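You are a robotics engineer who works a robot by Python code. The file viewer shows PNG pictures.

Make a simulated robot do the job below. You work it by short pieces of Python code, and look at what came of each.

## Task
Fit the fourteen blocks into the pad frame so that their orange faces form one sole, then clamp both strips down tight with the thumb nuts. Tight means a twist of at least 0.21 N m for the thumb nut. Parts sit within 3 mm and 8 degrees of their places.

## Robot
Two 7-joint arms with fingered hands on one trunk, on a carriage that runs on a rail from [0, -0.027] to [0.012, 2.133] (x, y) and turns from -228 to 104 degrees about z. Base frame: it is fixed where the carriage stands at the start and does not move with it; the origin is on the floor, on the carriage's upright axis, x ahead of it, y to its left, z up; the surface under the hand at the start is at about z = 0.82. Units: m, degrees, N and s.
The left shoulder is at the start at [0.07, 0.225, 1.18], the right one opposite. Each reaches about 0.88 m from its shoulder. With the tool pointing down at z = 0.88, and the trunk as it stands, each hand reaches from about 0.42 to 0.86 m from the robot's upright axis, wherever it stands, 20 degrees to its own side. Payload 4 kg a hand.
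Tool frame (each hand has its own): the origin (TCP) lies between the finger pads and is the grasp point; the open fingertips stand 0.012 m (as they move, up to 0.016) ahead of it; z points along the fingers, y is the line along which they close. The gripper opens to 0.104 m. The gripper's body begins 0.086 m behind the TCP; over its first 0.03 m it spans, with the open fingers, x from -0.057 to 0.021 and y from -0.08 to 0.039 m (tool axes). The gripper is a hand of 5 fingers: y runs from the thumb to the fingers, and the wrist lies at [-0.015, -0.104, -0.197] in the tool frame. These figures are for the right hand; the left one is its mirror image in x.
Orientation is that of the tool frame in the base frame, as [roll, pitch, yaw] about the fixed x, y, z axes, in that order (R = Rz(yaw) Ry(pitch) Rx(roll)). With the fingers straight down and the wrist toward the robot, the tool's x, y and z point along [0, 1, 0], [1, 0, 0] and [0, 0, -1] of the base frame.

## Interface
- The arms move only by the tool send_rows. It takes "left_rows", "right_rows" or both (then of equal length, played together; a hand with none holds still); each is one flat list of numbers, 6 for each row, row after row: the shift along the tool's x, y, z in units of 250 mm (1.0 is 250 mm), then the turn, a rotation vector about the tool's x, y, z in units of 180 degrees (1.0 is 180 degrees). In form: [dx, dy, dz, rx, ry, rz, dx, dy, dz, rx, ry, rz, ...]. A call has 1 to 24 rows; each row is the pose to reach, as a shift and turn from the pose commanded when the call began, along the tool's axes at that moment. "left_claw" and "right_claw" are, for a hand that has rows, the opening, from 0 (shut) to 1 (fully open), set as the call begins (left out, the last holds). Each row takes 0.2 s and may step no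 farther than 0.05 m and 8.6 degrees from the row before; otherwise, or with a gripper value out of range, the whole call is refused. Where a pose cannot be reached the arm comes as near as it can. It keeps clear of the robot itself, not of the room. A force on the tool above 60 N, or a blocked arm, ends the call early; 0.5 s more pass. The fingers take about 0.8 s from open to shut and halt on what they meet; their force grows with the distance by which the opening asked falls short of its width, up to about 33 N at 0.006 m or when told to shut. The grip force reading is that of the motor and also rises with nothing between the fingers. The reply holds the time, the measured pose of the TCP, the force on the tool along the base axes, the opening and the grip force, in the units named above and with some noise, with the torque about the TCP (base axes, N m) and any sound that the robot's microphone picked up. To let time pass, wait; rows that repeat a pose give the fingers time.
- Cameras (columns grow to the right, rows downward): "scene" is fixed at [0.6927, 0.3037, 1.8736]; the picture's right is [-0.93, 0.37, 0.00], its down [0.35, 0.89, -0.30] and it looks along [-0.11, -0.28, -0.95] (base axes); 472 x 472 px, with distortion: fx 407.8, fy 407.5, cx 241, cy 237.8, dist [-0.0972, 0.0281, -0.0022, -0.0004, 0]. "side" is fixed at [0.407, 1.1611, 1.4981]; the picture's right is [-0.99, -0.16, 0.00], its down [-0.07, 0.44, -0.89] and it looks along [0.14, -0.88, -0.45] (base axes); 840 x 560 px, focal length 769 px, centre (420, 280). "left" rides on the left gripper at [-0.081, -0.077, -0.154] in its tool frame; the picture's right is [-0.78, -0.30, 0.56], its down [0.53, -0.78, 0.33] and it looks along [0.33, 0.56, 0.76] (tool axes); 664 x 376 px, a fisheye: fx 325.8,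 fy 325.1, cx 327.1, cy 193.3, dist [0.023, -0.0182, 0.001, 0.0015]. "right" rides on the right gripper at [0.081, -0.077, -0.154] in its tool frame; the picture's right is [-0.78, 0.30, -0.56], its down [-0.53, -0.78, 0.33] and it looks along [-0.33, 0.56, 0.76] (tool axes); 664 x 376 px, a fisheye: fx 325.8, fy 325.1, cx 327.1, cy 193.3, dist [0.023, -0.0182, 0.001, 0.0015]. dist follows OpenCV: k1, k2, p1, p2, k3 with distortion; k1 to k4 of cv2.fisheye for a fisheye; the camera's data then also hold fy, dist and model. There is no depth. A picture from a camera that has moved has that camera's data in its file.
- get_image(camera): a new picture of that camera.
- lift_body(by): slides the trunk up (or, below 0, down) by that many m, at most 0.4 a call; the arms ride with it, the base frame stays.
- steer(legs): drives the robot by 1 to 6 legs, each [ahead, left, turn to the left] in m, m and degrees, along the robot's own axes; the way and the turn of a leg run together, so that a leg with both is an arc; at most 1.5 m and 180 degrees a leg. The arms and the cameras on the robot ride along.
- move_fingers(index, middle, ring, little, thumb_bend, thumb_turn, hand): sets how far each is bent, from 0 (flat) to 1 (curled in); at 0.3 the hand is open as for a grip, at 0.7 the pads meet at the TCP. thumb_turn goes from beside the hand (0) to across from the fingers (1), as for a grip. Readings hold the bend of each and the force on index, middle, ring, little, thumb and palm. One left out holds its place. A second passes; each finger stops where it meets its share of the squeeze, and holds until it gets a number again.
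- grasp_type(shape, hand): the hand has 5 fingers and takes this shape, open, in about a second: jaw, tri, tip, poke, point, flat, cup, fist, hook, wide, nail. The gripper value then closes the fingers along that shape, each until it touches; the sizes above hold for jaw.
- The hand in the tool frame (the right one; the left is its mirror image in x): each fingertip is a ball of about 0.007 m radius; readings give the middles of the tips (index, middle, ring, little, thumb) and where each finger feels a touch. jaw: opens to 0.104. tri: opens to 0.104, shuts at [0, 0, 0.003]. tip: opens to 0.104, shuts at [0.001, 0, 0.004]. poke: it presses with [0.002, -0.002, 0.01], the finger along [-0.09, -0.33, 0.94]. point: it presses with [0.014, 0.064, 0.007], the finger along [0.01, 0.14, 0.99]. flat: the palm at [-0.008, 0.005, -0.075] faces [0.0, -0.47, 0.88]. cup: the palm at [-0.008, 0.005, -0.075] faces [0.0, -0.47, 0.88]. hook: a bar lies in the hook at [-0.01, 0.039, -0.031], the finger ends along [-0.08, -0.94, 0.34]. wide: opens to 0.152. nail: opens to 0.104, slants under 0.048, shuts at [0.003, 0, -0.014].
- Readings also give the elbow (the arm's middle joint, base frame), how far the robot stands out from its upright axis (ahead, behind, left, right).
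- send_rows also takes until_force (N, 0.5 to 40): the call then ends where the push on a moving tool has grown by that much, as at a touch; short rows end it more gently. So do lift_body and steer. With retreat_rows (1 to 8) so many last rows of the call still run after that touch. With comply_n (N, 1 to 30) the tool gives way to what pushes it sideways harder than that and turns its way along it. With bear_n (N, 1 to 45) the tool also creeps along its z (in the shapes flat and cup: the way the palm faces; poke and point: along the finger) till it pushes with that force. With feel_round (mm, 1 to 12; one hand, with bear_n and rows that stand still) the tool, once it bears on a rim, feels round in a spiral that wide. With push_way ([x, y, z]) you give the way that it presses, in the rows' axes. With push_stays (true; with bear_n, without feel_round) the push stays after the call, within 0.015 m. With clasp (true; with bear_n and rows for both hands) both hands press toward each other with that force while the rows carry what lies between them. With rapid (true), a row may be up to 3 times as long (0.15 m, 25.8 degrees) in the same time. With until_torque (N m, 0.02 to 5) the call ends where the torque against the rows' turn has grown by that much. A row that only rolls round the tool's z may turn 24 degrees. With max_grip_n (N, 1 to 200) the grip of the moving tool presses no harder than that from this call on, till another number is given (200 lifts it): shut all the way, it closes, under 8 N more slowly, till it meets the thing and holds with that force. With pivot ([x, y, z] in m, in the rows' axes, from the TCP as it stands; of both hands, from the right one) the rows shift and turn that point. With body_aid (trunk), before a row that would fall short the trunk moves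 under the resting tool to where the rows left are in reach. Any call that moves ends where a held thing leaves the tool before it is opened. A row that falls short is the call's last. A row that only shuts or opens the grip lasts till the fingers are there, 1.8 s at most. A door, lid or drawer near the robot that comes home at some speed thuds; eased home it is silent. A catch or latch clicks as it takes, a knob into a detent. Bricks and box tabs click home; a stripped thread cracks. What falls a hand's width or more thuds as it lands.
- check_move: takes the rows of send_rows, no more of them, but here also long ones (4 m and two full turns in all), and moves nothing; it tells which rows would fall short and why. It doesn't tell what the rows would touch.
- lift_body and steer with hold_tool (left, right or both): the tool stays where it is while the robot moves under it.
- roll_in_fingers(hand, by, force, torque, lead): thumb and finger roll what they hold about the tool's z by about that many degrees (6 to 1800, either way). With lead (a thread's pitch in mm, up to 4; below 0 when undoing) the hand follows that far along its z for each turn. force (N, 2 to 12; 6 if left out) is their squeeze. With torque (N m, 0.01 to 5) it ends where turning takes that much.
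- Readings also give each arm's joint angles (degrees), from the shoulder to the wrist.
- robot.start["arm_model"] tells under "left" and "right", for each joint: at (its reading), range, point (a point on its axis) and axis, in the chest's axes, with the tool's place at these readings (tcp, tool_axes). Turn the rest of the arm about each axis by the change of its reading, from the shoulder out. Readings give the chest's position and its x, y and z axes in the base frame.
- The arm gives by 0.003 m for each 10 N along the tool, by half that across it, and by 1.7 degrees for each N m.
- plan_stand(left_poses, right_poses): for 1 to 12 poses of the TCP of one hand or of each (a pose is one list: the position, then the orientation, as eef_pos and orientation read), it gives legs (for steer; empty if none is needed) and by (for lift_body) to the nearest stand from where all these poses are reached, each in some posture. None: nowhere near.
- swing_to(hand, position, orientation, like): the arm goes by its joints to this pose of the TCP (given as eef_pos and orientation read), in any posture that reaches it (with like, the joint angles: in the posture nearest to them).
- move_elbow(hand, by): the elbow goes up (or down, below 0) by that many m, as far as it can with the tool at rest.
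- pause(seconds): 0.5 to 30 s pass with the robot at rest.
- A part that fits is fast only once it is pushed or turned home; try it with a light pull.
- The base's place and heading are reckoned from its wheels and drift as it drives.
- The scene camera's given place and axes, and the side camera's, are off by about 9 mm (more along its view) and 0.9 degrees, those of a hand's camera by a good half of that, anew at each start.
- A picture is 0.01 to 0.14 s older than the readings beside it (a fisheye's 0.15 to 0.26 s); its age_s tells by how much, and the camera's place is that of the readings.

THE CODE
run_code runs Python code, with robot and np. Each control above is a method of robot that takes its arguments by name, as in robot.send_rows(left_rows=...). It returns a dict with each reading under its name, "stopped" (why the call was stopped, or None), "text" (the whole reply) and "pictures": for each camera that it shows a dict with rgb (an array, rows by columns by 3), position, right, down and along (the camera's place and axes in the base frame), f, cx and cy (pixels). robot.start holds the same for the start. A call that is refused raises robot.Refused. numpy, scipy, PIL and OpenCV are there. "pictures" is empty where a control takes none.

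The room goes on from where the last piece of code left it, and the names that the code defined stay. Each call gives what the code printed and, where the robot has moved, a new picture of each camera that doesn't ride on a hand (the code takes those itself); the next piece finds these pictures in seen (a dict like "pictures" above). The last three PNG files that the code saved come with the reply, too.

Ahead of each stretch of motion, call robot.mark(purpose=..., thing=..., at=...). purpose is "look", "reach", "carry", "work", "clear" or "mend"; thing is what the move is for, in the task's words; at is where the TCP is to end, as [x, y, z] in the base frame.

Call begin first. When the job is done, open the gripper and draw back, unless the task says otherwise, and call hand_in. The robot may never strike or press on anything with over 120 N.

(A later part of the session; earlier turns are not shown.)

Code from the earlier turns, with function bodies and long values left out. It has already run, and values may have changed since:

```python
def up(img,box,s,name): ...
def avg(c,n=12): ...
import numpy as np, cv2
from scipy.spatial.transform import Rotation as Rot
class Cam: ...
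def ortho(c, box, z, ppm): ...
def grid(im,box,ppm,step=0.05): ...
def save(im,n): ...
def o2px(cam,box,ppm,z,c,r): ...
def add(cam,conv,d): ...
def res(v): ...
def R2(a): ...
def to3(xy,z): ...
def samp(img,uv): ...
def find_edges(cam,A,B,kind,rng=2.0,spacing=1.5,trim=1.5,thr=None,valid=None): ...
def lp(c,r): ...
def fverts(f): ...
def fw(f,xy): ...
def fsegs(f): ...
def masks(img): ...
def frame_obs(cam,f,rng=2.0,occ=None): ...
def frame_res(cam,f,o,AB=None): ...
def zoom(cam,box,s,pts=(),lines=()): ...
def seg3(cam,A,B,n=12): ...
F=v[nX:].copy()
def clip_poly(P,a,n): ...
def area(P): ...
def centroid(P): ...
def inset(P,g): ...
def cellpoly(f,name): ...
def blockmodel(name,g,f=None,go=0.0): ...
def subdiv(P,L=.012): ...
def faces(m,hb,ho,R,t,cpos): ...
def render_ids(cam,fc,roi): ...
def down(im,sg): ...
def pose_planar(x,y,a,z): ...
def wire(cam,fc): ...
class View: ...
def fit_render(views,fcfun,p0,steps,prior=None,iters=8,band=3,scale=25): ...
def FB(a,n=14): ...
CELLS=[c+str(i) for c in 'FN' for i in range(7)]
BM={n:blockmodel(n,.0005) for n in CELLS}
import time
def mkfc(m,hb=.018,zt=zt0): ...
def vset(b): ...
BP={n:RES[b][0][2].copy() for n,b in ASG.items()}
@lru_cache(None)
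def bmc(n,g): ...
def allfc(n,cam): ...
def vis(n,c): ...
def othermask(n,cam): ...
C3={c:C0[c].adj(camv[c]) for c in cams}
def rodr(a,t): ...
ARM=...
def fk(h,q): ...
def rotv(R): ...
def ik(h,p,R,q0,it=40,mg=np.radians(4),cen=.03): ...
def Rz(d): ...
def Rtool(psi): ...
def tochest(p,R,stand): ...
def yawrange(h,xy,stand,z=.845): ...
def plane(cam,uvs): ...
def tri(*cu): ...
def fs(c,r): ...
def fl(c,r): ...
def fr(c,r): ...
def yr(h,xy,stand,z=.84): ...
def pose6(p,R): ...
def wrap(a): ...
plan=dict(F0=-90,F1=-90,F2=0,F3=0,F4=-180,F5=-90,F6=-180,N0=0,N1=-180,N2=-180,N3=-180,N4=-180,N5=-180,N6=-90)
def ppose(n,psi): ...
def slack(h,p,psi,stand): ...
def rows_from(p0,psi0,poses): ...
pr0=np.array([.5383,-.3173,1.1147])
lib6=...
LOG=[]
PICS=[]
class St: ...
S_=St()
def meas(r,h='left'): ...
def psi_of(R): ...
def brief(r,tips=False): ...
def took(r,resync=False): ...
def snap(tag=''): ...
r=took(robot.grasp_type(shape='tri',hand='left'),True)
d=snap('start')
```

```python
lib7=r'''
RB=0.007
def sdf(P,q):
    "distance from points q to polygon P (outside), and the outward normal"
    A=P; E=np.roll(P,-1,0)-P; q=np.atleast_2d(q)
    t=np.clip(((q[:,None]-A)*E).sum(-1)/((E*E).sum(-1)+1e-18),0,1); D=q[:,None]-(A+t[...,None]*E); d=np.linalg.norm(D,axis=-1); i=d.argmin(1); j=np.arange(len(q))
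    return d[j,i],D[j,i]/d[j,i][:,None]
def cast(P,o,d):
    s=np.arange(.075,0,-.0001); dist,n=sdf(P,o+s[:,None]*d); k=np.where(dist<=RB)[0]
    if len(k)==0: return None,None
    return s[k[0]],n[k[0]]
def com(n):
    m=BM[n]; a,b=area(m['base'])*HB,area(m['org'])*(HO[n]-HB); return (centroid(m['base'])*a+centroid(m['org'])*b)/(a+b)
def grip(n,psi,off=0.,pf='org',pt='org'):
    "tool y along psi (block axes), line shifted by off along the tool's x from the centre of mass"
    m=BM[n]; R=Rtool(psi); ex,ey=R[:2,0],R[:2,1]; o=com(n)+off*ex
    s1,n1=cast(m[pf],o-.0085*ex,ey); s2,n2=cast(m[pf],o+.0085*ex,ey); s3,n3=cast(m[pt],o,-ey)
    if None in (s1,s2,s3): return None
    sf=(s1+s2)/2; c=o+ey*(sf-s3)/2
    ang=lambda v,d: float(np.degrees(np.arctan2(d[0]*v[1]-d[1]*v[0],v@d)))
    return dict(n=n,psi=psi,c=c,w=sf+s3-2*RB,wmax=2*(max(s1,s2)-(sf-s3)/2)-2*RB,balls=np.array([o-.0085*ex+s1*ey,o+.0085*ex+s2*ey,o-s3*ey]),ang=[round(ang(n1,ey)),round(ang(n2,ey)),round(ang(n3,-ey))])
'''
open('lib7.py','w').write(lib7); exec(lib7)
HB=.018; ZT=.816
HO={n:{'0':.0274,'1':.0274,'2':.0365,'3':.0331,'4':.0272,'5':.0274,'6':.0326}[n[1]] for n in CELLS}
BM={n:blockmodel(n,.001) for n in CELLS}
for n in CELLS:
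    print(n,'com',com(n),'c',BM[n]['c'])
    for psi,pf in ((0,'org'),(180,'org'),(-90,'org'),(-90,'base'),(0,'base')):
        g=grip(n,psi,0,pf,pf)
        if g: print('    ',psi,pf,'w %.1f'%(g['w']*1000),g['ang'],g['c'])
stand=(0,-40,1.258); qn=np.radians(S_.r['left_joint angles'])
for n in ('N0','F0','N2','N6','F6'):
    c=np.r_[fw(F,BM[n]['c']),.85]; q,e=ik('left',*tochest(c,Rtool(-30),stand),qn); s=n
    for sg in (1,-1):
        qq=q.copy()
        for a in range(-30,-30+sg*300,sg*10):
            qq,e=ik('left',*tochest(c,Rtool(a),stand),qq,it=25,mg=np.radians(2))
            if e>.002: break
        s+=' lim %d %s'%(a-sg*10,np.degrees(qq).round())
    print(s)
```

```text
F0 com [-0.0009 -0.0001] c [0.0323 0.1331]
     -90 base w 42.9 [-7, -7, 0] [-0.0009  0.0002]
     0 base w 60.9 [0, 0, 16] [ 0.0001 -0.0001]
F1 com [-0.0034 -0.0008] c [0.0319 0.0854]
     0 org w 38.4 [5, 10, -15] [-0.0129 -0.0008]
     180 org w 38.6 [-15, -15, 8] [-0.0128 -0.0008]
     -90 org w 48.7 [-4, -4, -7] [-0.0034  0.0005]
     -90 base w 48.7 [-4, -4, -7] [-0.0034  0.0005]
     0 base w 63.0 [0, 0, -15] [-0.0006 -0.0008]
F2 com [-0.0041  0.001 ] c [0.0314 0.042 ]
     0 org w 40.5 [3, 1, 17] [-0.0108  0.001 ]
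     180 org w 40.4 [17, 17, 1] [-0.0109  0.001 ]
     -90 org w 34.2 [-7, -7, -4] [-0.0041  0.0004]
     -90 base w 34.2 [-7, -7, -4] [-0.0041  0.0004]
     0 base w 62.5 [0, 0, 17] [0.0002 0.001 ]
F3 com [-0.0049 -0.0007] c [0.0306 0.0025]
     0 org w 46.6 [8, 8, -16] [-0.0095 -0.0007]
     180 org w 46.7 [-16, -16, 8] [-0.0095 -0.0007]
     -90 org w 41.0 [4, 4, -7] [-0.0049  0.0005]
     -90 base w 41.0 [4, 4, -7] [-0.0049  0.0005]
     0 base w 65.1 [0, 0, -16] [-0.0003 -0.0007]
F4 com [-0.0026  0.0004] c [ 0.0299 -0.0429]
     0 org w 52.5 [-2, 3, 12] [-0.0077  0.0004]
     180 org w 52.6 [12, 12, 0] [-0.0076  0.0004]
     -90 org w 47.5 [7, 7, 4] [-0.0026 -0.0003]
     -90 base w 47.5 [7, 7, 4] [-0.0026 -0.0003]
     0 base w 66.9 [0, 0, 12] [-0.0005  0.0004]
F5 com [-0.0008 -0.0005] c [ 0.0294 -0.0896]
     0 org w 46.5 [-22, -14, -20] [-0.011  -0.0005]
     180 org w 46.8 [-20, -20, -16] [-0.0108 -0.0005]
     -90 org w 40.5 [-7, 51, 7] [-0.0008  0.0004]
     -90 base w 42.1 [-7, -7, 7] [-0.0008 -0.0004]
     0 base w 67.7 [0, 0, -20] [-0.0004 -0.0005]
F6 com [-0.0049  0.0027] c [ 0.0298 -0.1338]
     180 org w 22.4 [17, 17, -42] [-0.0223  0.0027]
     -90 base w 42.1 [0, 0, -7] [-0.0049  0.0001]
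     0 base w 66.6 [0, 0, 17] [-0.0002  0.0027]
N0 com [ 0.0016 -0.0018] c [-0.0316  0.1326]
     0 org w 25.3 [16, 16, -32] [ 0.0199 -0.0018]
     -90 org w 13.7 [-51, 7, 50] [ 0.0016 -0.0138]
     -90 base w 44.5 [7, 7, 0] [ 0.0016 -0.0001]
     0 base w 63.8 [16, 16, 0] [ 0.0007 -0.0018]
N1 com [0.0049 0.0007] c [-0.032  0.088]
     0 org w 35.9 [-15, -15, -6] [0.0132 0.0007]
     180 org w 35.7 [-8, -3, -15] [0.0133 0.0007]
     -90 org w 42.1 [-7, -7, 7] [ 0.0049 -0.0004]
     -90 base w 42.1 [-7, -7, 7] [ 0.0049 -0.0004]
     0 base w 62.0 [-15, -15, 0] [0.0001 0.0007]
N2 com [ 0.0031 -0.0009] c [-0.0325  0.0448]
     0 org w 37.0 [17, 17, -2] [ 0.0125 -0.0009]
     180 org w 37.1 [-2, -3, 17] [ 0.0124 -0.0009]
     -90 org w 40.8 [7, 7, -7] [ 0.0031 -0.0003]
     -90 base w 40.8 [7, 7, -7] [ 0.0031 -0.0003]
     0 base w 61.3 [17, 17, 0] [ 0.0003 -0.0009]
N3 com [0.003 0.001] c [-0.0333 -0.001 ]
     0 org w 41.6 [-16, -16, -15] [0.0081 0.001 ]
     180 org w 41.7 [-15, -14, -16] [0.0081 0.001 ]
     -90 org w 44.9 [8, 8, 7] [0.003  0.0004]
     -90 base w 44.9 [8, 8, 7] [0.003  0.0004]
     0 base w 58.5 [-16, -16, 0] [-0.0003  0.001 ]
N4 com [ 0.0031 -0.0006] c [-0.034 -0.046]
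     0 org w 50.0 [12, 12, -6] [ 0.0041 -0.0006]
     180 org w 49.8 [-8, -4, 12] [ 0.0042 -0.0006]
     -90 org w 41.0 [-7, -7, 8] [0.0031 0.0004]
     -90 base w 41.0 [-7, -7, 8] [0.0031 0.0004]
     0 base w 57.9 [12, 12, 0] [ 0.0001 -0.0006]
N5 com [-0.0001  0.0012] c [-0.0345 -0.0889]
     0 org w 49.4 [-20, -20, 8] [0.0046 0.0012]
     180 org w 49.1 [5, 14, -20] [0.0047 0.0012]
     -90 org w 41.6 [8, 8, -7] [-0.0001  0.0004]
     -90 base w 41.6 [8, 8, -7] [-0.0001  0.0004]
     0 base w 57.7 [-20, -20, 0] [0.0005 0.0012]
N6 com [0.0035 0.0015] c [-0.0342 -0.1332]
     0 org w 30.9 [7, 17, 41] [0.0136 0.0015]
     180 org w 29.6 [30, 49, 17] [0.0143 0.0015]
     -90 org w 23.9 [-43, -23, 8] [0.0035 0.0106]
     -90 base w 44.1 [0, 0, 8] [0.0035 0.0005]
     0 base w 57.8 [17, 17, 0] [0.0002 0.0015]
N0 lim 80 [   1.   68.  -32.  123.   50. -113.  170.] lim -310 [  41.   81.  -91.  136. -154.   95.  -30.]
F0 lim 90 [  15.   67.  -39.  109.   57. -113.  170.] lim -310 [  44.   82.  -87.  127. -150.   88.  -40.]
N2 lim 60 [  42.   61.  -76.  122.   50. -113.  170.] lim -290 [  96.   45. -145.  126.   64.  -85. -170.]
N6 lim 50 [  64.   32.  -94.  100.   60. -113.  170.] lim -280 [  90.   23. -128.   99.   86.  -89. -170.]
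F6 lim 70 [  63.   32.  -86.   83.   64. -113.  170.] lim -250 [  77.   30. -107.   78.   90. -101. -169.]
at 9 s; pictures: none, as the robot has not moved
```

```python
lib8=r'''
def unwrap_rv(rv,prev):
    a=np.linalg.norm(rv)
    if a<1e-6: return rv
    alt=rv*(a-2*np.pi)/a
    return alt if np.linalg.norm(alt-prev)<np.linalg.norm(rv-prev) else rv
def mkrows(poses):
    out=[]; prev=np.zeros(3)
    for p,R in poses:
        rv=unwrap_rv(Rot.from_matrix(S_.R.T@R).as_rotvec(),prev); prev=rv
        out+=list(S_.R.T@(np.asarray(p)-S_.p)/.25)+list(rv/np.pi)
    return [float(x) for x in out]
def split_R(R,near):
    "R = Rtool(psi) Exp(tilt)"
    psi=psi_of(R); psi=near+wrap(psi-near); return psi,Rot.from_matrix(Rtool(psi).T@R).as_rotvec()
def mkR(psi,tilt=(0,0,0)): return Rtool(psi)@Rot.from_rotvec(tilt).as_matrix()
def sstep(x): x=np.clip(x,0,1); return x*x*(3-2*x)
def path(p1,psi1,tilt1=(0,0,0),zsafe=None,rise=0.,fall=0.,vmax=.04,wmax=8.3,acc=.012,wacc=3.5,nmin=2):
    """flowing path: straight up by rise, over at zsafe, straight down by fall; rounded corners"""
    p0=S_.p; psi0,t0=split_R(S_.R,S_.psi); p1=np.asarray(p1,float); t1=np.asarray(tilt1,float)
    if zsafe is None:
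        pts=[p0]+([p0+[0,0,rise]] if rise>0 else [])+([p1+[0,0,fall]] if fall>0 else [])+[p1]
        pts=np.array(pts)
    else:
        pts=np.array([p0,np.r_[p0[:2],max(zsafe,p0[2])],np.r_[p1[:2],max(zsafe,p1[2])],p1])
    keep=[0]+[i for i in range(1,len(pts)) if np.linalg.norm(pts[i]-pts[i-1])>1e-6]; pts=pts[keep]
    D=[pts[0]]
    if len(pts)==1: pts=np.array([p0,p0+1e-7])
    for i in range(1,len(pts)-1):
        a,b,c=pts[i-1:i+2]; la,lc=np.linalg.norm(a-b),np.linalg.norm(c-b)
        va=abs(a[2]-b[2])>.95*la; vc=abs(c[2]-b[2])>.95*lc
        ra=min(.45*la,.02 if va else .05); rc=min(.45*lc,.02 if vc else .05)
        A=b+(a-b)*ra/la; C=b+(c-b)*rc/lc; t=np.linspace(0,1,25)[:,None]
        D+=list(np.linspace(D[-1],A,30)[1:])+list(((1-t)**2*A+2*t*(1-t)*b+t*t*C)[1:])
    D+=list(np.linspace(D[-1],pts[-1],30)[1:]); D=np.array(D)
    sh=np.r_[0,np.cumsum(np.linalg.norm(np.diff(D[:,:2],axis=0),axis=1))]; s3=np.r_[0,np.cumsum(np.linalg.norm(np.diff(D,axis=0),axis=1))]
    u=sh/sh[-1] if (sh[-1]>.02 and len(pts)>2) else s3/max(s3[-1],1e-9)
    if len(pts)>2 and sh[-1]>.02:
        u=.75*u+.25*sstep(u)*0+.25*u
    Q=np.c_[D,psi0+(psi1-psi0)*u,t0+(t1-t0)*u[:,None]]
    # resample densely, then time it
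    dq=np.diff(Q,axis=0); dl=np.maximum(np.linalg.norm(dq[:,:3],axis=1)/vmax,np.hypot(dq[:,3],np.degrees(np.linalg.norm(dq[:,4:],axis=1)))/wmax)+1e-9
    L=np.r_[0,np.cumsum(dl)]; a=acc/vmax
    ss=np.linspace(0,L[-1],800); vv=np.minimum(1,np.sqrt(2*a*np.minimum(ss,L[-1]-ss)+1e-4)); tt=np.r_[0,np.cumsum(np.diff(ss)/((vv[1:]+vv[:-1])/2))]
    n=max(nmin,int(np.ceil(tt[-1]))); sk=np.interp(np.linspace(0,tt[-1],n+1)[1:],tt,ss)
    Qk=np.stack([np.interp(sk,L,Q[:,k]) for k in range(7)],1)
    return [(q[:3],mkR(q[3],q[4:])) for q in Qk],Qk[:,3]
def send(pp,claw=None,quiet=False,check=False,**kw):
    poses,psis=pp
    if check:
        k=np.unique(np.linspace(0,len(poses)-1,min(24,len(poses))).round().astype(int))
        t=robot.check_move(left_rows=mkrows([poses[i] for i in k]))['text']
        if 'short' in t.split('\n')[0] and 'would fall short' in t: raise RuntimeError(t)
    nch=int(np.ceil(len(poses)/24)); 
    for ch in np.array_split(np.arange(len(poses)),nch):
        a=dict(left_rows=mkrows([poses[i] for i in ch]),**kw)
        if claw is not None: a['left_claw']=float(claw); claw=None
        r=took(robot.send_rows(**a))
        if r['stopped'] or 'bear_n' in kw or 'comply_n' in kw:
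            S_.p,S_.R=meas(r); S_.psi=psis[ch[0]]+wrap(psi_of(S_.R)-psis[ch[0]])
            if r['stopped']: break
        else:
            S_.p,S_.R=poses[ch[-1]][0].copy(),poses[ch[-1]][1].copy(); S_.psi=psis[ch[-1]]
    if not quiet: brief(r)
    return r
def hold(n=1): return [(S_.p.copy(),S_.R.copy())]*n,[S_.psi]*n
def line(d,n,dpsi=0.):
    t=np.arange(1,n+1)/n; return [(S_.p+np.asarray(d)*k,Rz(dpsi*k)@S_.R) for k in t],[S_.psi+dpsi*k for k in t]
def join(*pp): return sum([list(p[0]) for p in pp],[]),np.concatenate([p[1] for p in pp])
'''
open('lib8.py','w').write(lib8); exec(lib8)
S_.psi=psi_of(S_.R)
g=grip('N2',-172); print(g)
def gworld(g):
    p=BP[g['n']]; a=wrap(np.degrees(p[2])+g['psi']); return p[:2]+R2(p[2])@g['c'],a
xy,a=gworld(g); print(xy,a)
pp=path(np.r_[xy,.89],a,fall=.03); print(len(pp[0]))
print(robot.check_move(left_rows=mkrows(pp[0]))['text'])
r=send(pp,claw=.56); brief(r,True); print(S_.p,S_.psi)
d=snap('preN2'); up(d['cam'].img,(0,0,664,376),2,'a.png')
```

```text
{'n': 'N2', 'psi': -172, 'c': array([0.0116, 0.0003]), 'w': np.float64(0.03629999999999714), 'wmax': np.float64(0.03949999999999723), 'balls': array([[-0.0129,  0.0054],
       [-0.0137, -0.0119],
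       [ 0.0365,  0.0038]]), 'ang': [-10, -13, 9]}
[0.6551 0.1028] 4.190635220519283
11
every row is in reach
left fingertips at the last pose, as now bent (base frame): [[0.715, 0.099, 0.888], [0.715, 0.116, 0.887], [0.647, 0.128, 0.944], [0.645, 0.14, 0.948], [0.597, 0.099, 0.889]]
t 11.9 stop None pos [0.6543, 0.1029, 0.89] ori [-179.8, 0.1, 94.1] F [-0.4, 0.4, -1.0] gap 0.058 grip 0.0 ff [0.0, 0.0, 0.0, 0.1, 0.0, 0.1] q [64.3, 88.1, -95.7, 114.7, 32.3, -59.0, 96.3]
    left joints allow a turn about the tool's z of: [40.0, -110.0]
t 11.9 stop None pos [0.6543, 0.1029, 0.89] ori [-179.8, 0.1, 94.1] F [-0.4, 0.4, -1.0] gap 0.058 grip 0.0 ff [0.0, 0.0, 0.0, 0.1, 0.0, 0.1] q [64.3, 88.1, -95.7, 114.7, 32.3, -59.0, 96.3]
   tips [[-0.0086, 0.0356, 0.0034], [0.0081, 0.0362, 0.0041], [0.0256, -0.007, -0.0555], [0.0365, -0.0084, -0.0619], [0.0002, -0.037, 0.0023]] bend [0.48, 0.48, 0.95, 0.96, 0.48, 1.0]
    left joints allow a turn about the tool's z of: [40.0, -110.0]
[0.6551 0.1028 0.89  ] 4.190635220519283
at 12 s; pictures: scene, side, a.png
```

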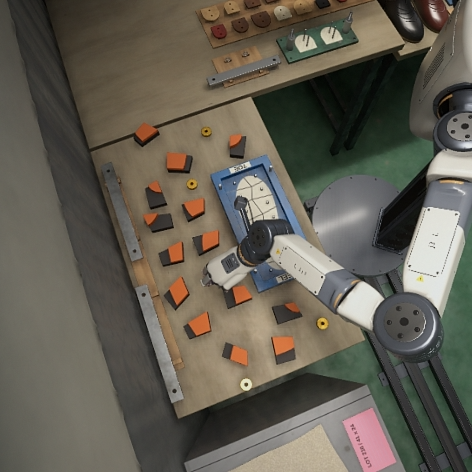

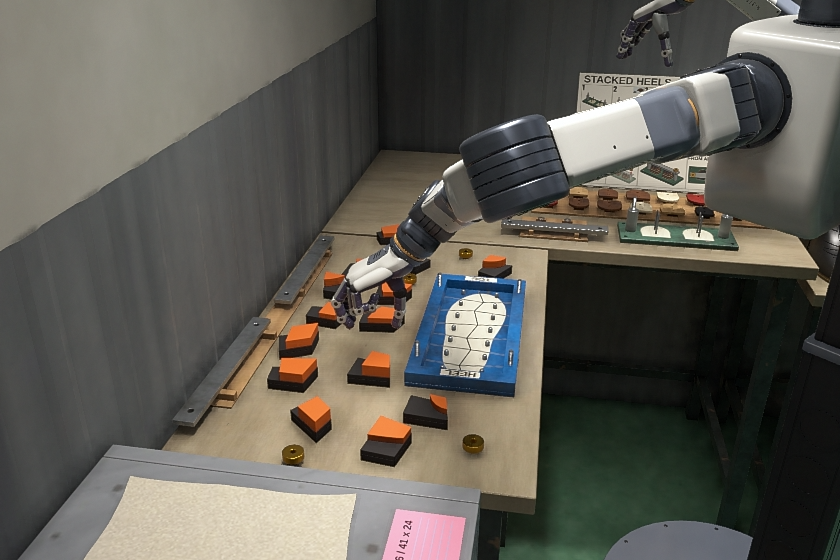

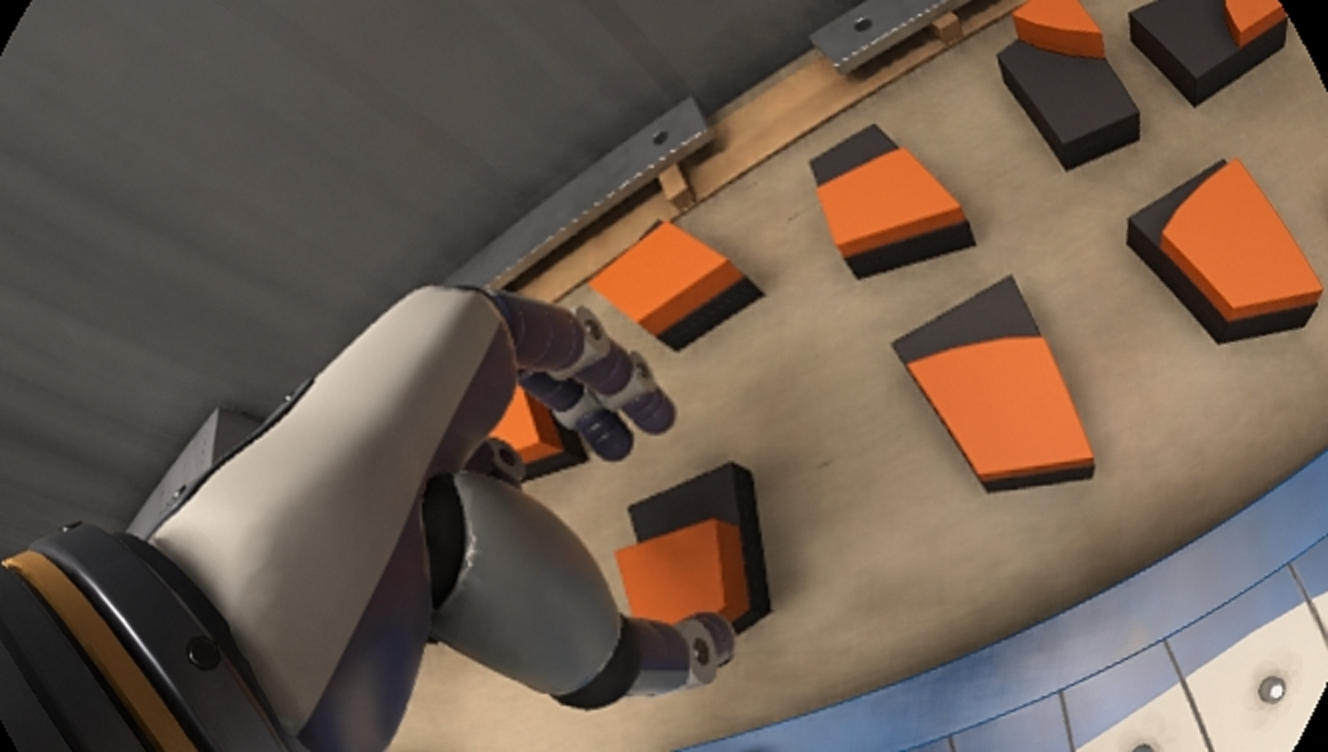

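```python
lib9=r'''
def camfrom(d,p,R):
    c=d['cam'].copy(); c.pos=p+R@XT; c.R=R@XR; return c
def toolfrom(c):
    R=c.R@XR.T; return c.pos-R@XT,R
def r2w(p,R): Q=Rot.from_rotvec(WV[3:]).as_matrix(); c=np.array([.6,0,.85]); return Q@(p-c)+c+WV[:3],Q@R
def w2r(p,R): Q=Rot.from_rotvec(WV[3:]).as_matrix(); c=np.array([.6,0,.85]); return Q.T@(p-WV[:3]-c)+c,Q.T@R
def handmask(d,grow=0):
    "True where the room is seen"
    m=np.zeros((376,664),np.uint8); c=camfrom(d,np.zeros(3),np.eye(3)); T=d['tips']; uv=c.proj(T)
    cv2.fillPoly(m,[np.array([(0,275),(70,262),(150,186),(208,139),(252,141),(262,185),(264,238),(222,325),(200,376),(0,376)],np.int32)],1)
    def caps(a,ra,b,rb):
        for t in np.linspace(0,1,30): q=np.array(a)*(1-t)+np.array(b)*t; cv2.circle(m,(int(q[0]),int(q[1])),int(ra*(1-t)+rb*t+grow),1,-1)
    for k,b in ((0,(262,163)),(1,(255,185))):
        k1=c.proj(T[k]+[0,.009+.1*(.05-T[k][1]),-.038]); k2=c.proj(T[k]+[0,.004+.06*(.05-T[k][1]),-.016])
        caps(b,23,k1,20); caps(k1,20,k2,18); caps(k2,18,uv[k],15)
    k1=c.proj(T[4]+[0,-.006-.25*(.05+T[4][1]),-.05]); k2=c.proj(T[4]+[0,-.002-.1*(.05+T[4][1]),-.018])
    caps((245,280),52,k1,33); caps(k1,27,k2,23); caps(k2,23,uv[4],17)
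    yy,xx=np.mgrid[:376,:664]; m[np.hypot(xx-327,yy-193)>345]=1
    return m==0
def bfaces(n,R,t,cam): return faces(BM[n],HB,HO[n],R,t,cam.pos)
def bworld(n): p=BP[n]; return pose_planar(p[0],p[1],p[2],BZ[n])
def sil(cam,fc,shape=(376,664)):
    m=np.zeros(shape,np.uint8)
    for i,X in fc:
        uv=cam.proj(X)
        if np.abs(uv).max()<3000: cv2.fillPoly(m,[np.round(uv*4).astype(np.int32)],1,cv2.LINE_8,2)
    return m
def dil(m,k): return cv2.dilate(m.astype(np.uint8),np.ones((2*k+1,2*k+1),np.uint8))>0
def localize(d,cam,blocks,mask,useframe=True,sched=((8,8,2.),(5,4,1.2),(2.5,3,.55),(1.5,3,.55),(1.5,3,.55)),verbose=False,piv=None):
    "camera pose in the model's world, from frame lines and lying blocks"
    cam=cam.copy(); img0=cam.img; piv=toolfrom(cam)[0] if piv is None else piv
    def mv(cam,v):
        c=cam.copy(); Q=Rot.from_rotvec(v[3:]).as_matrix(); c.pos=piv+Q@(cam.pos-piv)+v[:3]; c.R=Q@cam.R; return c
    st=np.array([.0002]*3+[.001]*3); tot=np.zeros(6); AB=fsegs(F)
    for rng,band,sg in sched:
        sils={n:sil(cam,bfaces(n,*bworld(n),cam)) for n in PRESENT}
        allb=dil(sum(sils.values())>0,2) if sils else np.zeros_like(mask)
        free=mask&~allb
        occ=lambda X,uv: free[np.clip(uv[:,1].round().astype(int),0,375),np.clip(uv[:,0].round().astype(int),0,663)]
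        cam.img=img0; o=frame_obs2(cam,F,rng,occ) if useframe else np.zeros((0,6))
        cb=cam.copy(); cb.img=img0 if sg<.6 else cv2.GaussianBlur(img0,(0,0),np.sqrt(sg*sg-.3))
        Vs=[]
        for n in blocks:
            if (sils[n].astype(bool)&mask).sum()<500: continue
            oth=sum(s for k,s in sils.items() if k!=n); Vs.append((n,View(cb,sg,mask&~dil(oth>0,2) if len(sils)>1 else mask)))
        for it in range(2):
            Hs=np.zeros((6,6)); g=np.zeros(6); cost={}
            if len(o):
                r=frame_res(cam,F,o,AB)/.5; w=1/(1+(r/max(1,rng*.6))**2); J=np.array([frame_res(mv(cam,np.eye(6)[k]*st[k]),F,o,AB)/.5-r for k in range(6)]).T
                Hs+=(J*w[:,None]).T@J; g+=(J*w[:,None]).T@r; cost['frame']=(len(r),round(float(np.median(np.abs(r))*.5),2))
            for n,V in Vs:
                def ev(v,prep=False):
                    V.cam=mv(cam,v); V.cam.img=cb.img; fc=bfaces(n,*bworld(n),V.cam)
                    if prep:
                        V.prep(fc,band)
                        if not V.ok: return None
                    return V.res(fc)
                r=ev(np.zeros(6),True)
                if r is None: continue
                e=np.linalg.norm(r,axis=1); w=np.repeat(1/(1+(e/(25 if sg<.6 else 60))**2),3); k_=max(1,sg)
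                J=np.array([((ev(np.eye(6)[k]*st[k]*k_)-ev(-np.eye(6)[k]*st[k]*k_))/2/k_).ravel() for k in range(6)]).T
                Hs+=(J*w[:,None]).T@J/3000; g+=(J*w[:,None]).T@r.ravel()/3000; cost[n]=round(float(np.log1p((e/25)**2).mean()),2)
            W=(st/np.array([.004]*3+[.012]*3))**2; Hs+=np.diag(W); g+=W*tot/st
            dv=-np.linalg.solve(Hs,g)*st*(1.3 if Vs else 1); cam=mv(cam,dv); tot+=dv
            if verbose: print(rng,(dv[:3]*1000).round(2),np.degrees(dv[3:]).round(2),cost)
    cam.img=img0; d['loc']=cam; d['fo']=o; d['cost']=cost; d['sd']=np.sqrt(np.diag(np.linalg.inv(Hs)))*st
    return cam
def frame_obs2(cam,f,rng,occ):
    A,B,K=fsegs(f); img=cam.img.astype(np.float32); H,W=img.shape[:2]; out=[]
    r,gr,b=img[...,0],img[...,1],img[...,2]; cream=(r>120)&(gr>112)&(b>95)&(r-b>2)&(r-b<60)&(r-gr<25); blue=(b-r>8)&(b>gr+2)
    def at(m,uv): return m[np.clip(np.round(uv[:,1]).astype(int),0,H-1),np.clip(np.round(uv[:,0]).astype(int),0,W-1)]
    cen=np.r_[f[:2],f[4]]
    for i in range(len(K)):
        if i>=23 and len(PLACED)>0: continue
        t,uv,n=find_edges(cam,A[i],B[i],K[i],rng=rng,spacing=3,trim=4,valid=occ)
        if len(t)==0: continue
        if K[i]=='ridge': ok=at(cream,uv+n*4.5)&at(cream,uv-n*4.5)
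        else:
            X=A[i]+(B[i]-A[i])*t[:,None]; mid=(A[i]+B[i])/2; nrm=(cen-mid) if i>=23 else (mid-cen); nrm=nrm/np.linalg.norm(nrm)
            sgn=np.sign(((cam.proj(X+nrm*.001)-cam.proj(X))*n).sum(1))[:,None]
            ok=at(blue,uv-sgn*n*3)
            if np.dot(cam.pos-mid,nrm)>0:
                ok&=np.abs(((cam.proj(X-[0,0,.018])-cam.proj(X))*n).sum(1))>max(4.5,2*rng)
            elif i>=23: ok&=False
            else: ok&=~at(blue,uv+sgn*n*3)
        for j in np.where(ok)[0]: out.append((i,t[j],uv[j,0],uv[j,1],n[j,0],n[j,1]))
    return np.array(out).reshape(-1,6)
def show(d,cam,name,mask=None,extra=(),box=(150,0,664,376),s=3):
    A,B,K=fsegs(F); c=cam.copy()
    if mask is not None: c.img=np.where(mask[...,None],cam.img,(cam.img*.7+[0,40,40]).astype(np.uint8))
    L=[(seg3(cam,a,b,30),(0,255,0)) for a,b in zip(A,B)]+sum([wire(cam,bfaces(n,*bworld(n),cam)) for n in PRESENT],[])+list(extra)
    save(zoom(c,box,s,([(d['fo'][:,2:4],(255,0,0))] if len(d.get('fo',[])) else [])+[(camfrom(d,np.zeros(3),np.eye(3)).proj(d['tips'][[0,1,4]]),(255,255,0))],L),name)
def delta(d):
    pw,Rw=toolfrom(d['loc']); pe,Re=r2w(d['pm'],d['Rm'])
    print(d['tag'],'seen-expected mm',((pw-pe)*1000).round(2),'deg',np.degrees(rotv(Rw@Re.T)).round(2),'sd',(d['sd'][:3]*1000).round(2),d['cost'])
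'''
open('lib9.py','w').write(lib9); exec(lib9)
BZ={n:ZT for n in CELLS}; PRESENT=list(CELLS); PLACED=[]
p0_,R0_=meas(robot.start)
XT=R0_.T@(C3['left'].pos-p0_); XR=R0_.T@C3['left'].R; WV=np.zeros(6); print(XT)
for d in PICS:
    t0=time.time(); m=handmask(d); cam=localize(d,camfrom(d,*r2w(d['pm'],d['Rm'])),PRESENT,m); delta(d); print(time.time()-t0)
show(d,cam,'a.png',m)
pp=path(np.r_[fw(F,BM['N2']['c']+g['c']),.90],-172,zsafe=.905); print(len(pp[0]))
k=np.linspace(0,len(pp[0])-1,24).round().astype(int)
print(robot.check_move(left_rows=mkrows([pp[0][i] for i in k]))['text'])
```

```text
[-0.0824 -0.0755 -0.1521]
start seen-expected mm [1.05 0.62 1.25] deg [-0.06 -0.12 -0.03] sd [0.07 0.06 0.06] {'frame': (299, 0.1), 'F0': 0.32, 'F1': 1.24, 'F2': 0.2, 'F3': 0.19, 'F4': 0.18, 'F5': 0.2, 'F6': 0.16, 'N0': 0.17, 'N1': 0.17, 'N2': 0.18, 'N3': 0.2, 'N4': 0.24, 'N5': 0.18}
4.080970048904419
preN2 seen-expected mm [ 2.76  1.19 -0.14] deg [-0.3  -0.51  0.01] sd [0.03 0.03 0.06] {'frame': (109, 0.29), 'F3': 0.42, 'F5': 0.41, 'F6': 0.24, 'N0': 0.24, 'N1': 0.25, 'N2': 0.96, 'N3': 0.38, 'N5': 0.34}
4.640588760375977
25
every row is in reach
left fingertips at the last pose, as now bent (base frame): [[0.45, 0.052, 0.896], [0.453, 0.034, 0.896], [0.497, 0.024, 0.956], [0.5, 0.013, 0.963], [0.524, 0.053, 0.898]]
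at 12 s; pictures: scene, side, a.png
```

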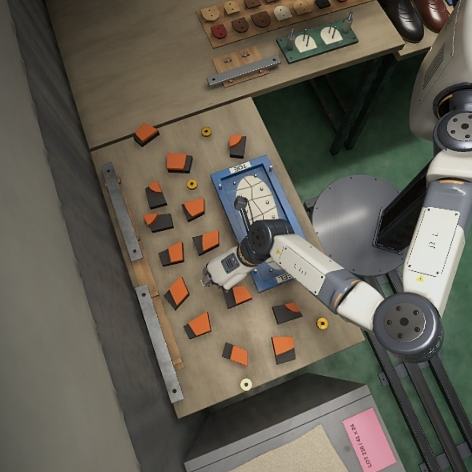

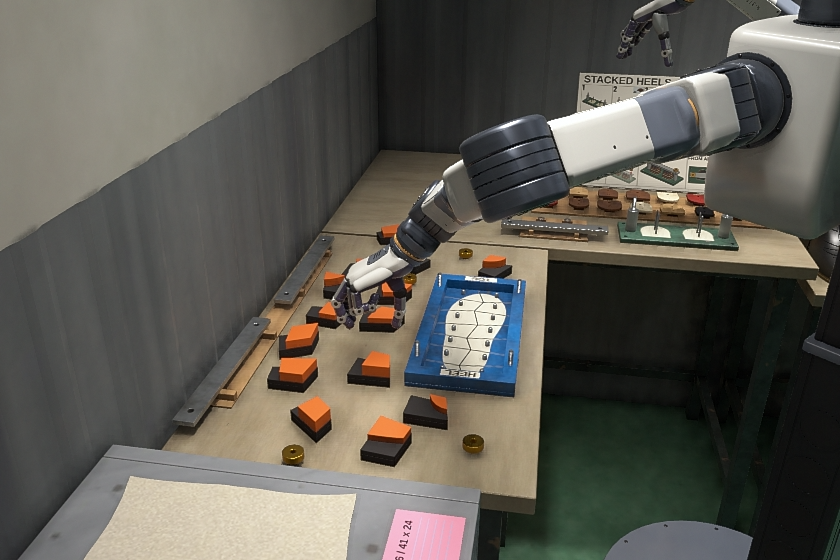

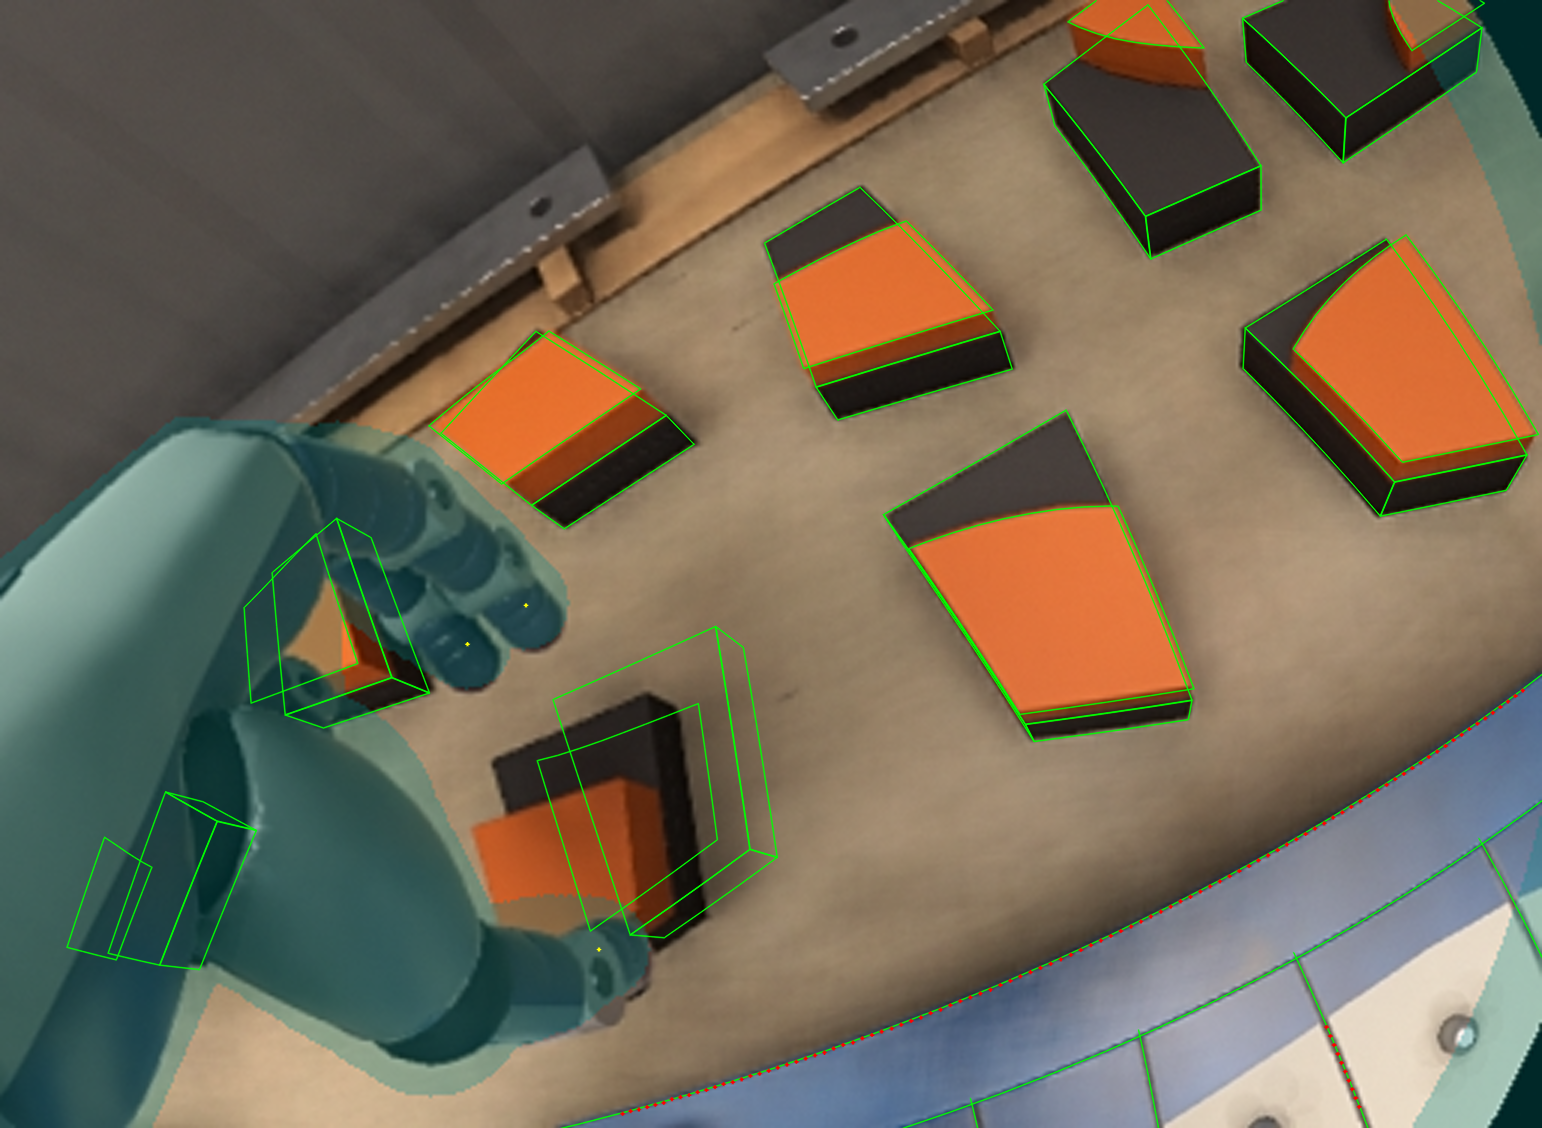

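```python
def fixed(c):
    p=robot.get_image(camera=c)['pictures'][c]; k=C3[c].copy(); k.img=p['rgb']; return k
cs_={c:fixed(c) for c in ('scene','side')}
d=snap('preN2b')
print(np.abs(d['cam'].img.astype(int)-PICS[-2]['cam'].img).mean())
save(zoom(cs_['side'],(255,215,525,475),5,[],sum([wire(cs_['side'],bfaces(n,*bworld(n),cs_['side'])) for n in CELLS],[])),'a.png')
save(zoom(cs_['scene'],(100,100,360,400),4,[],sum([wire(cs_['scene'],bfaces(n,*bworld(n),cs_['scene'])) for n in CELLS],[])),'b.png')
up(d['cam'].img,(0,0,664,376),2,'c.png')
```

```text
9.143884046825601
at 12 s; pictures: a.png, b.png, c.png
```

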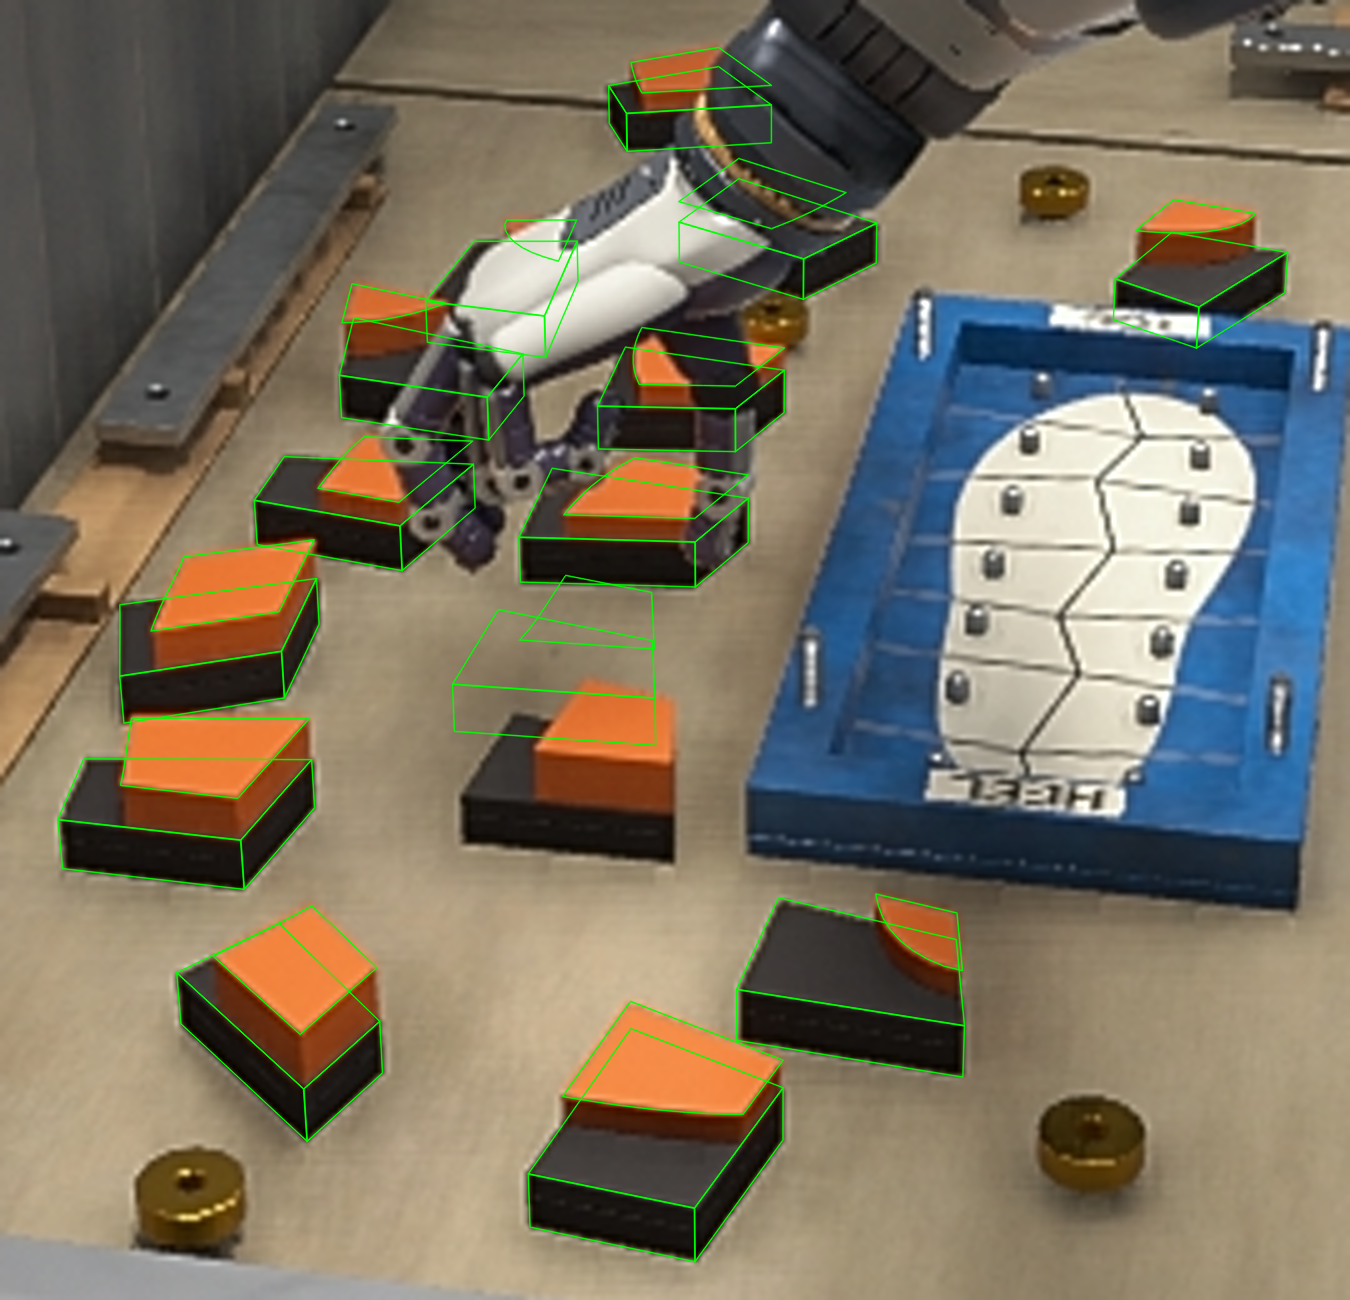

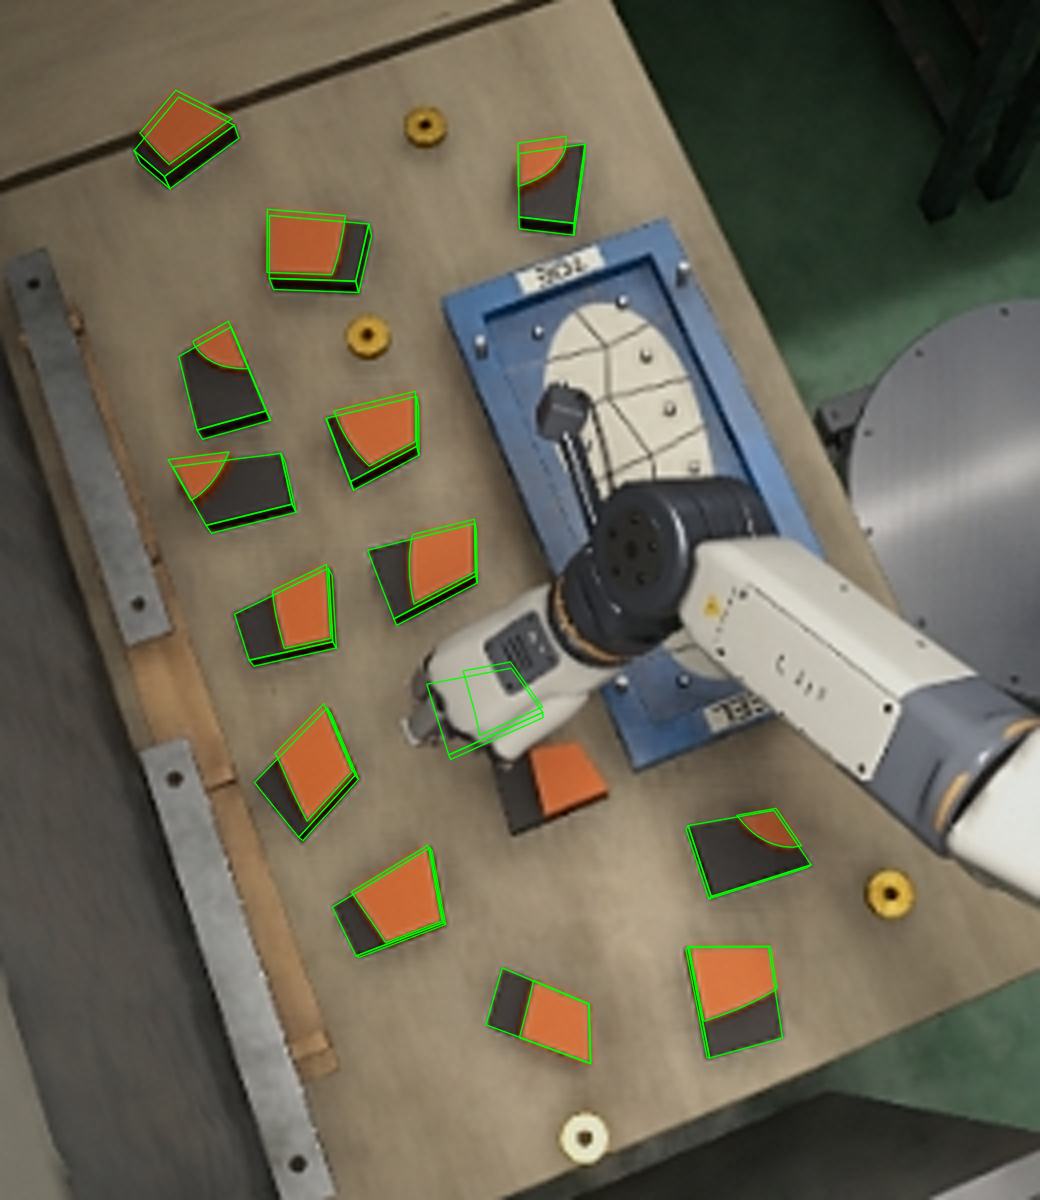

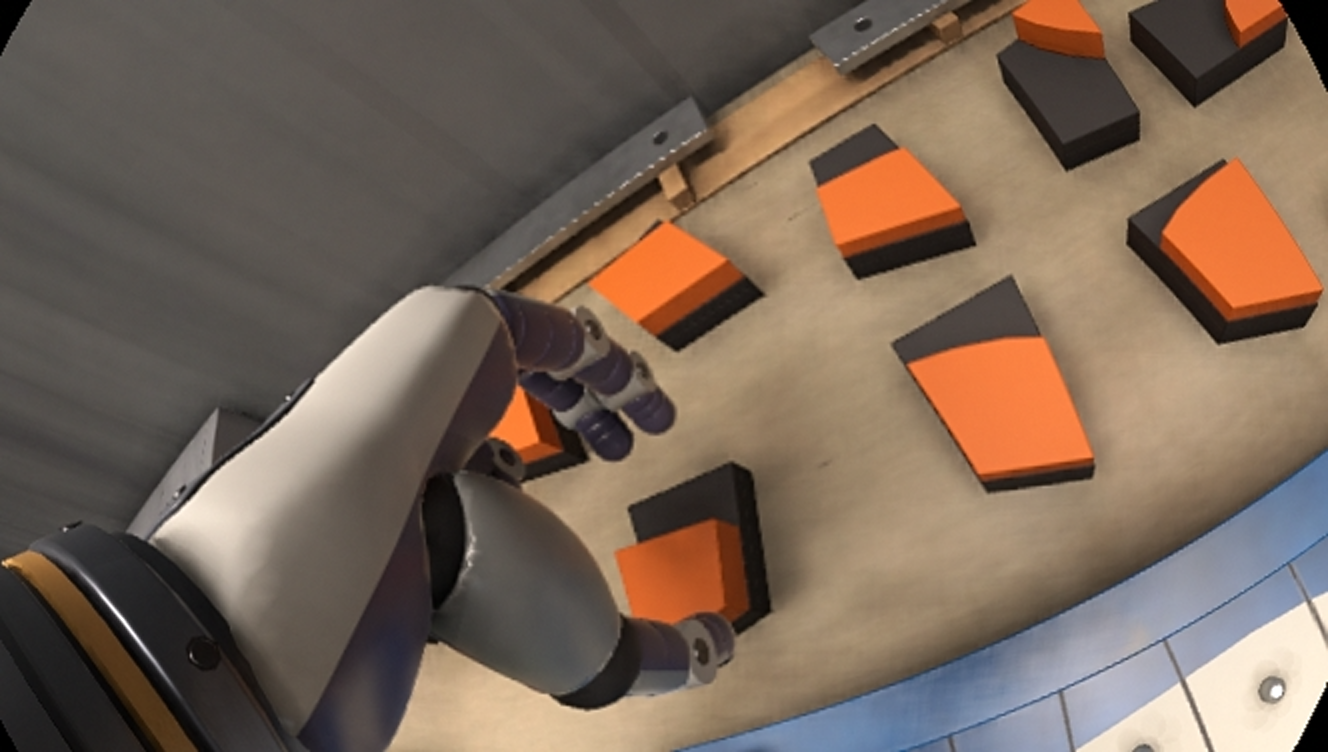

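```python
def planar_fc(n,z):
    def f(p,cam): return bfaces(n,*pose_planar(p[0],p[1],p[2],z),cam)
    return f
def fit_planar(n,views,p0,z=ZT,coarse=True):
    p=np.array(p0[:3],float)
    if coarse:
        Vs=[]
        for V in views:
            c=V.cam.copy(); c.img=cv2.GaussianBlur(c.img,(0,0),1.9); Vs.append(View(c,2.,V.mask))
        p,cost,_=fit_render(Vs,planar_fc(n,z),p,[.0006,.0006,.02],iters=10,band=8,scale=70)
    return fit_render(views,planar_fc(n,z),p,[.0002,.0002,.006],iters=10)
print(C3['scene'].back(np.array([100+608/4,100+793/4]),.8525)-C3['scene'].back(np.array([100+543/4,100+708/4]),.8525))
p0=BP['N2'][:3]+[-.02,.06,0]
for c in cs_: print(c,fit_planar('N2',[View(cs_[c],.55)],p0))
m=handmask(d); PRESENT=[n for n in CELLS if n!='N2']; cam=localize(d,camfrom(d,*r2w(d['pm'],d['Rm'])),PRESENT,m); delta(d); PRESENT=list(CELLS)
print(cam.back(np.array([732/2,463/2]),ZT+.018),cam.back(np.array([616/2,551/2]),ZT+.0365), BP['N2'][:2]+BM['N2']['base']@R2(BP['N2'][2]).T)
print([robot.get_image(camera=c)['pictures'][c]['age_s'] for c in ('left','scene','side')])
```

```text
[-0.0178  0.0656  0.    ]
scene (array([0.6465, 0.1656, 3.0359]), np.float32(0.44319344), array([0.0001, 0.0001, 0.0026]))
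side (array([0.6469, 0.1655, 3.0394]), np.float32(0.26702973), array([0.0001, 0.    , 0.002 ]))
preN2b seen-expected mm [2.82 1.05 0.56] deg [-0.16 -0.32  0.02] sd [0.03 0.03 0.05] {'frame': (112, 0.4), 'F3': 0.38, 'F5': 0.47, 'F6': 0.25, 'N0': 0.27, 'N1': 0.28, 'N3': 0.37, 'N5': 0.37}
[0.687  0.0987 0.834 ] [0.667  0.1457 0.8525] [[0.6954 0.0762]
 [0.6987 0.1249]
 [0.6323 0.1215]
 [0.6405 0.0866]]
[0.2, 0.018, 0.02]
at 12 s; pictures: none, as the robot has not moved
```

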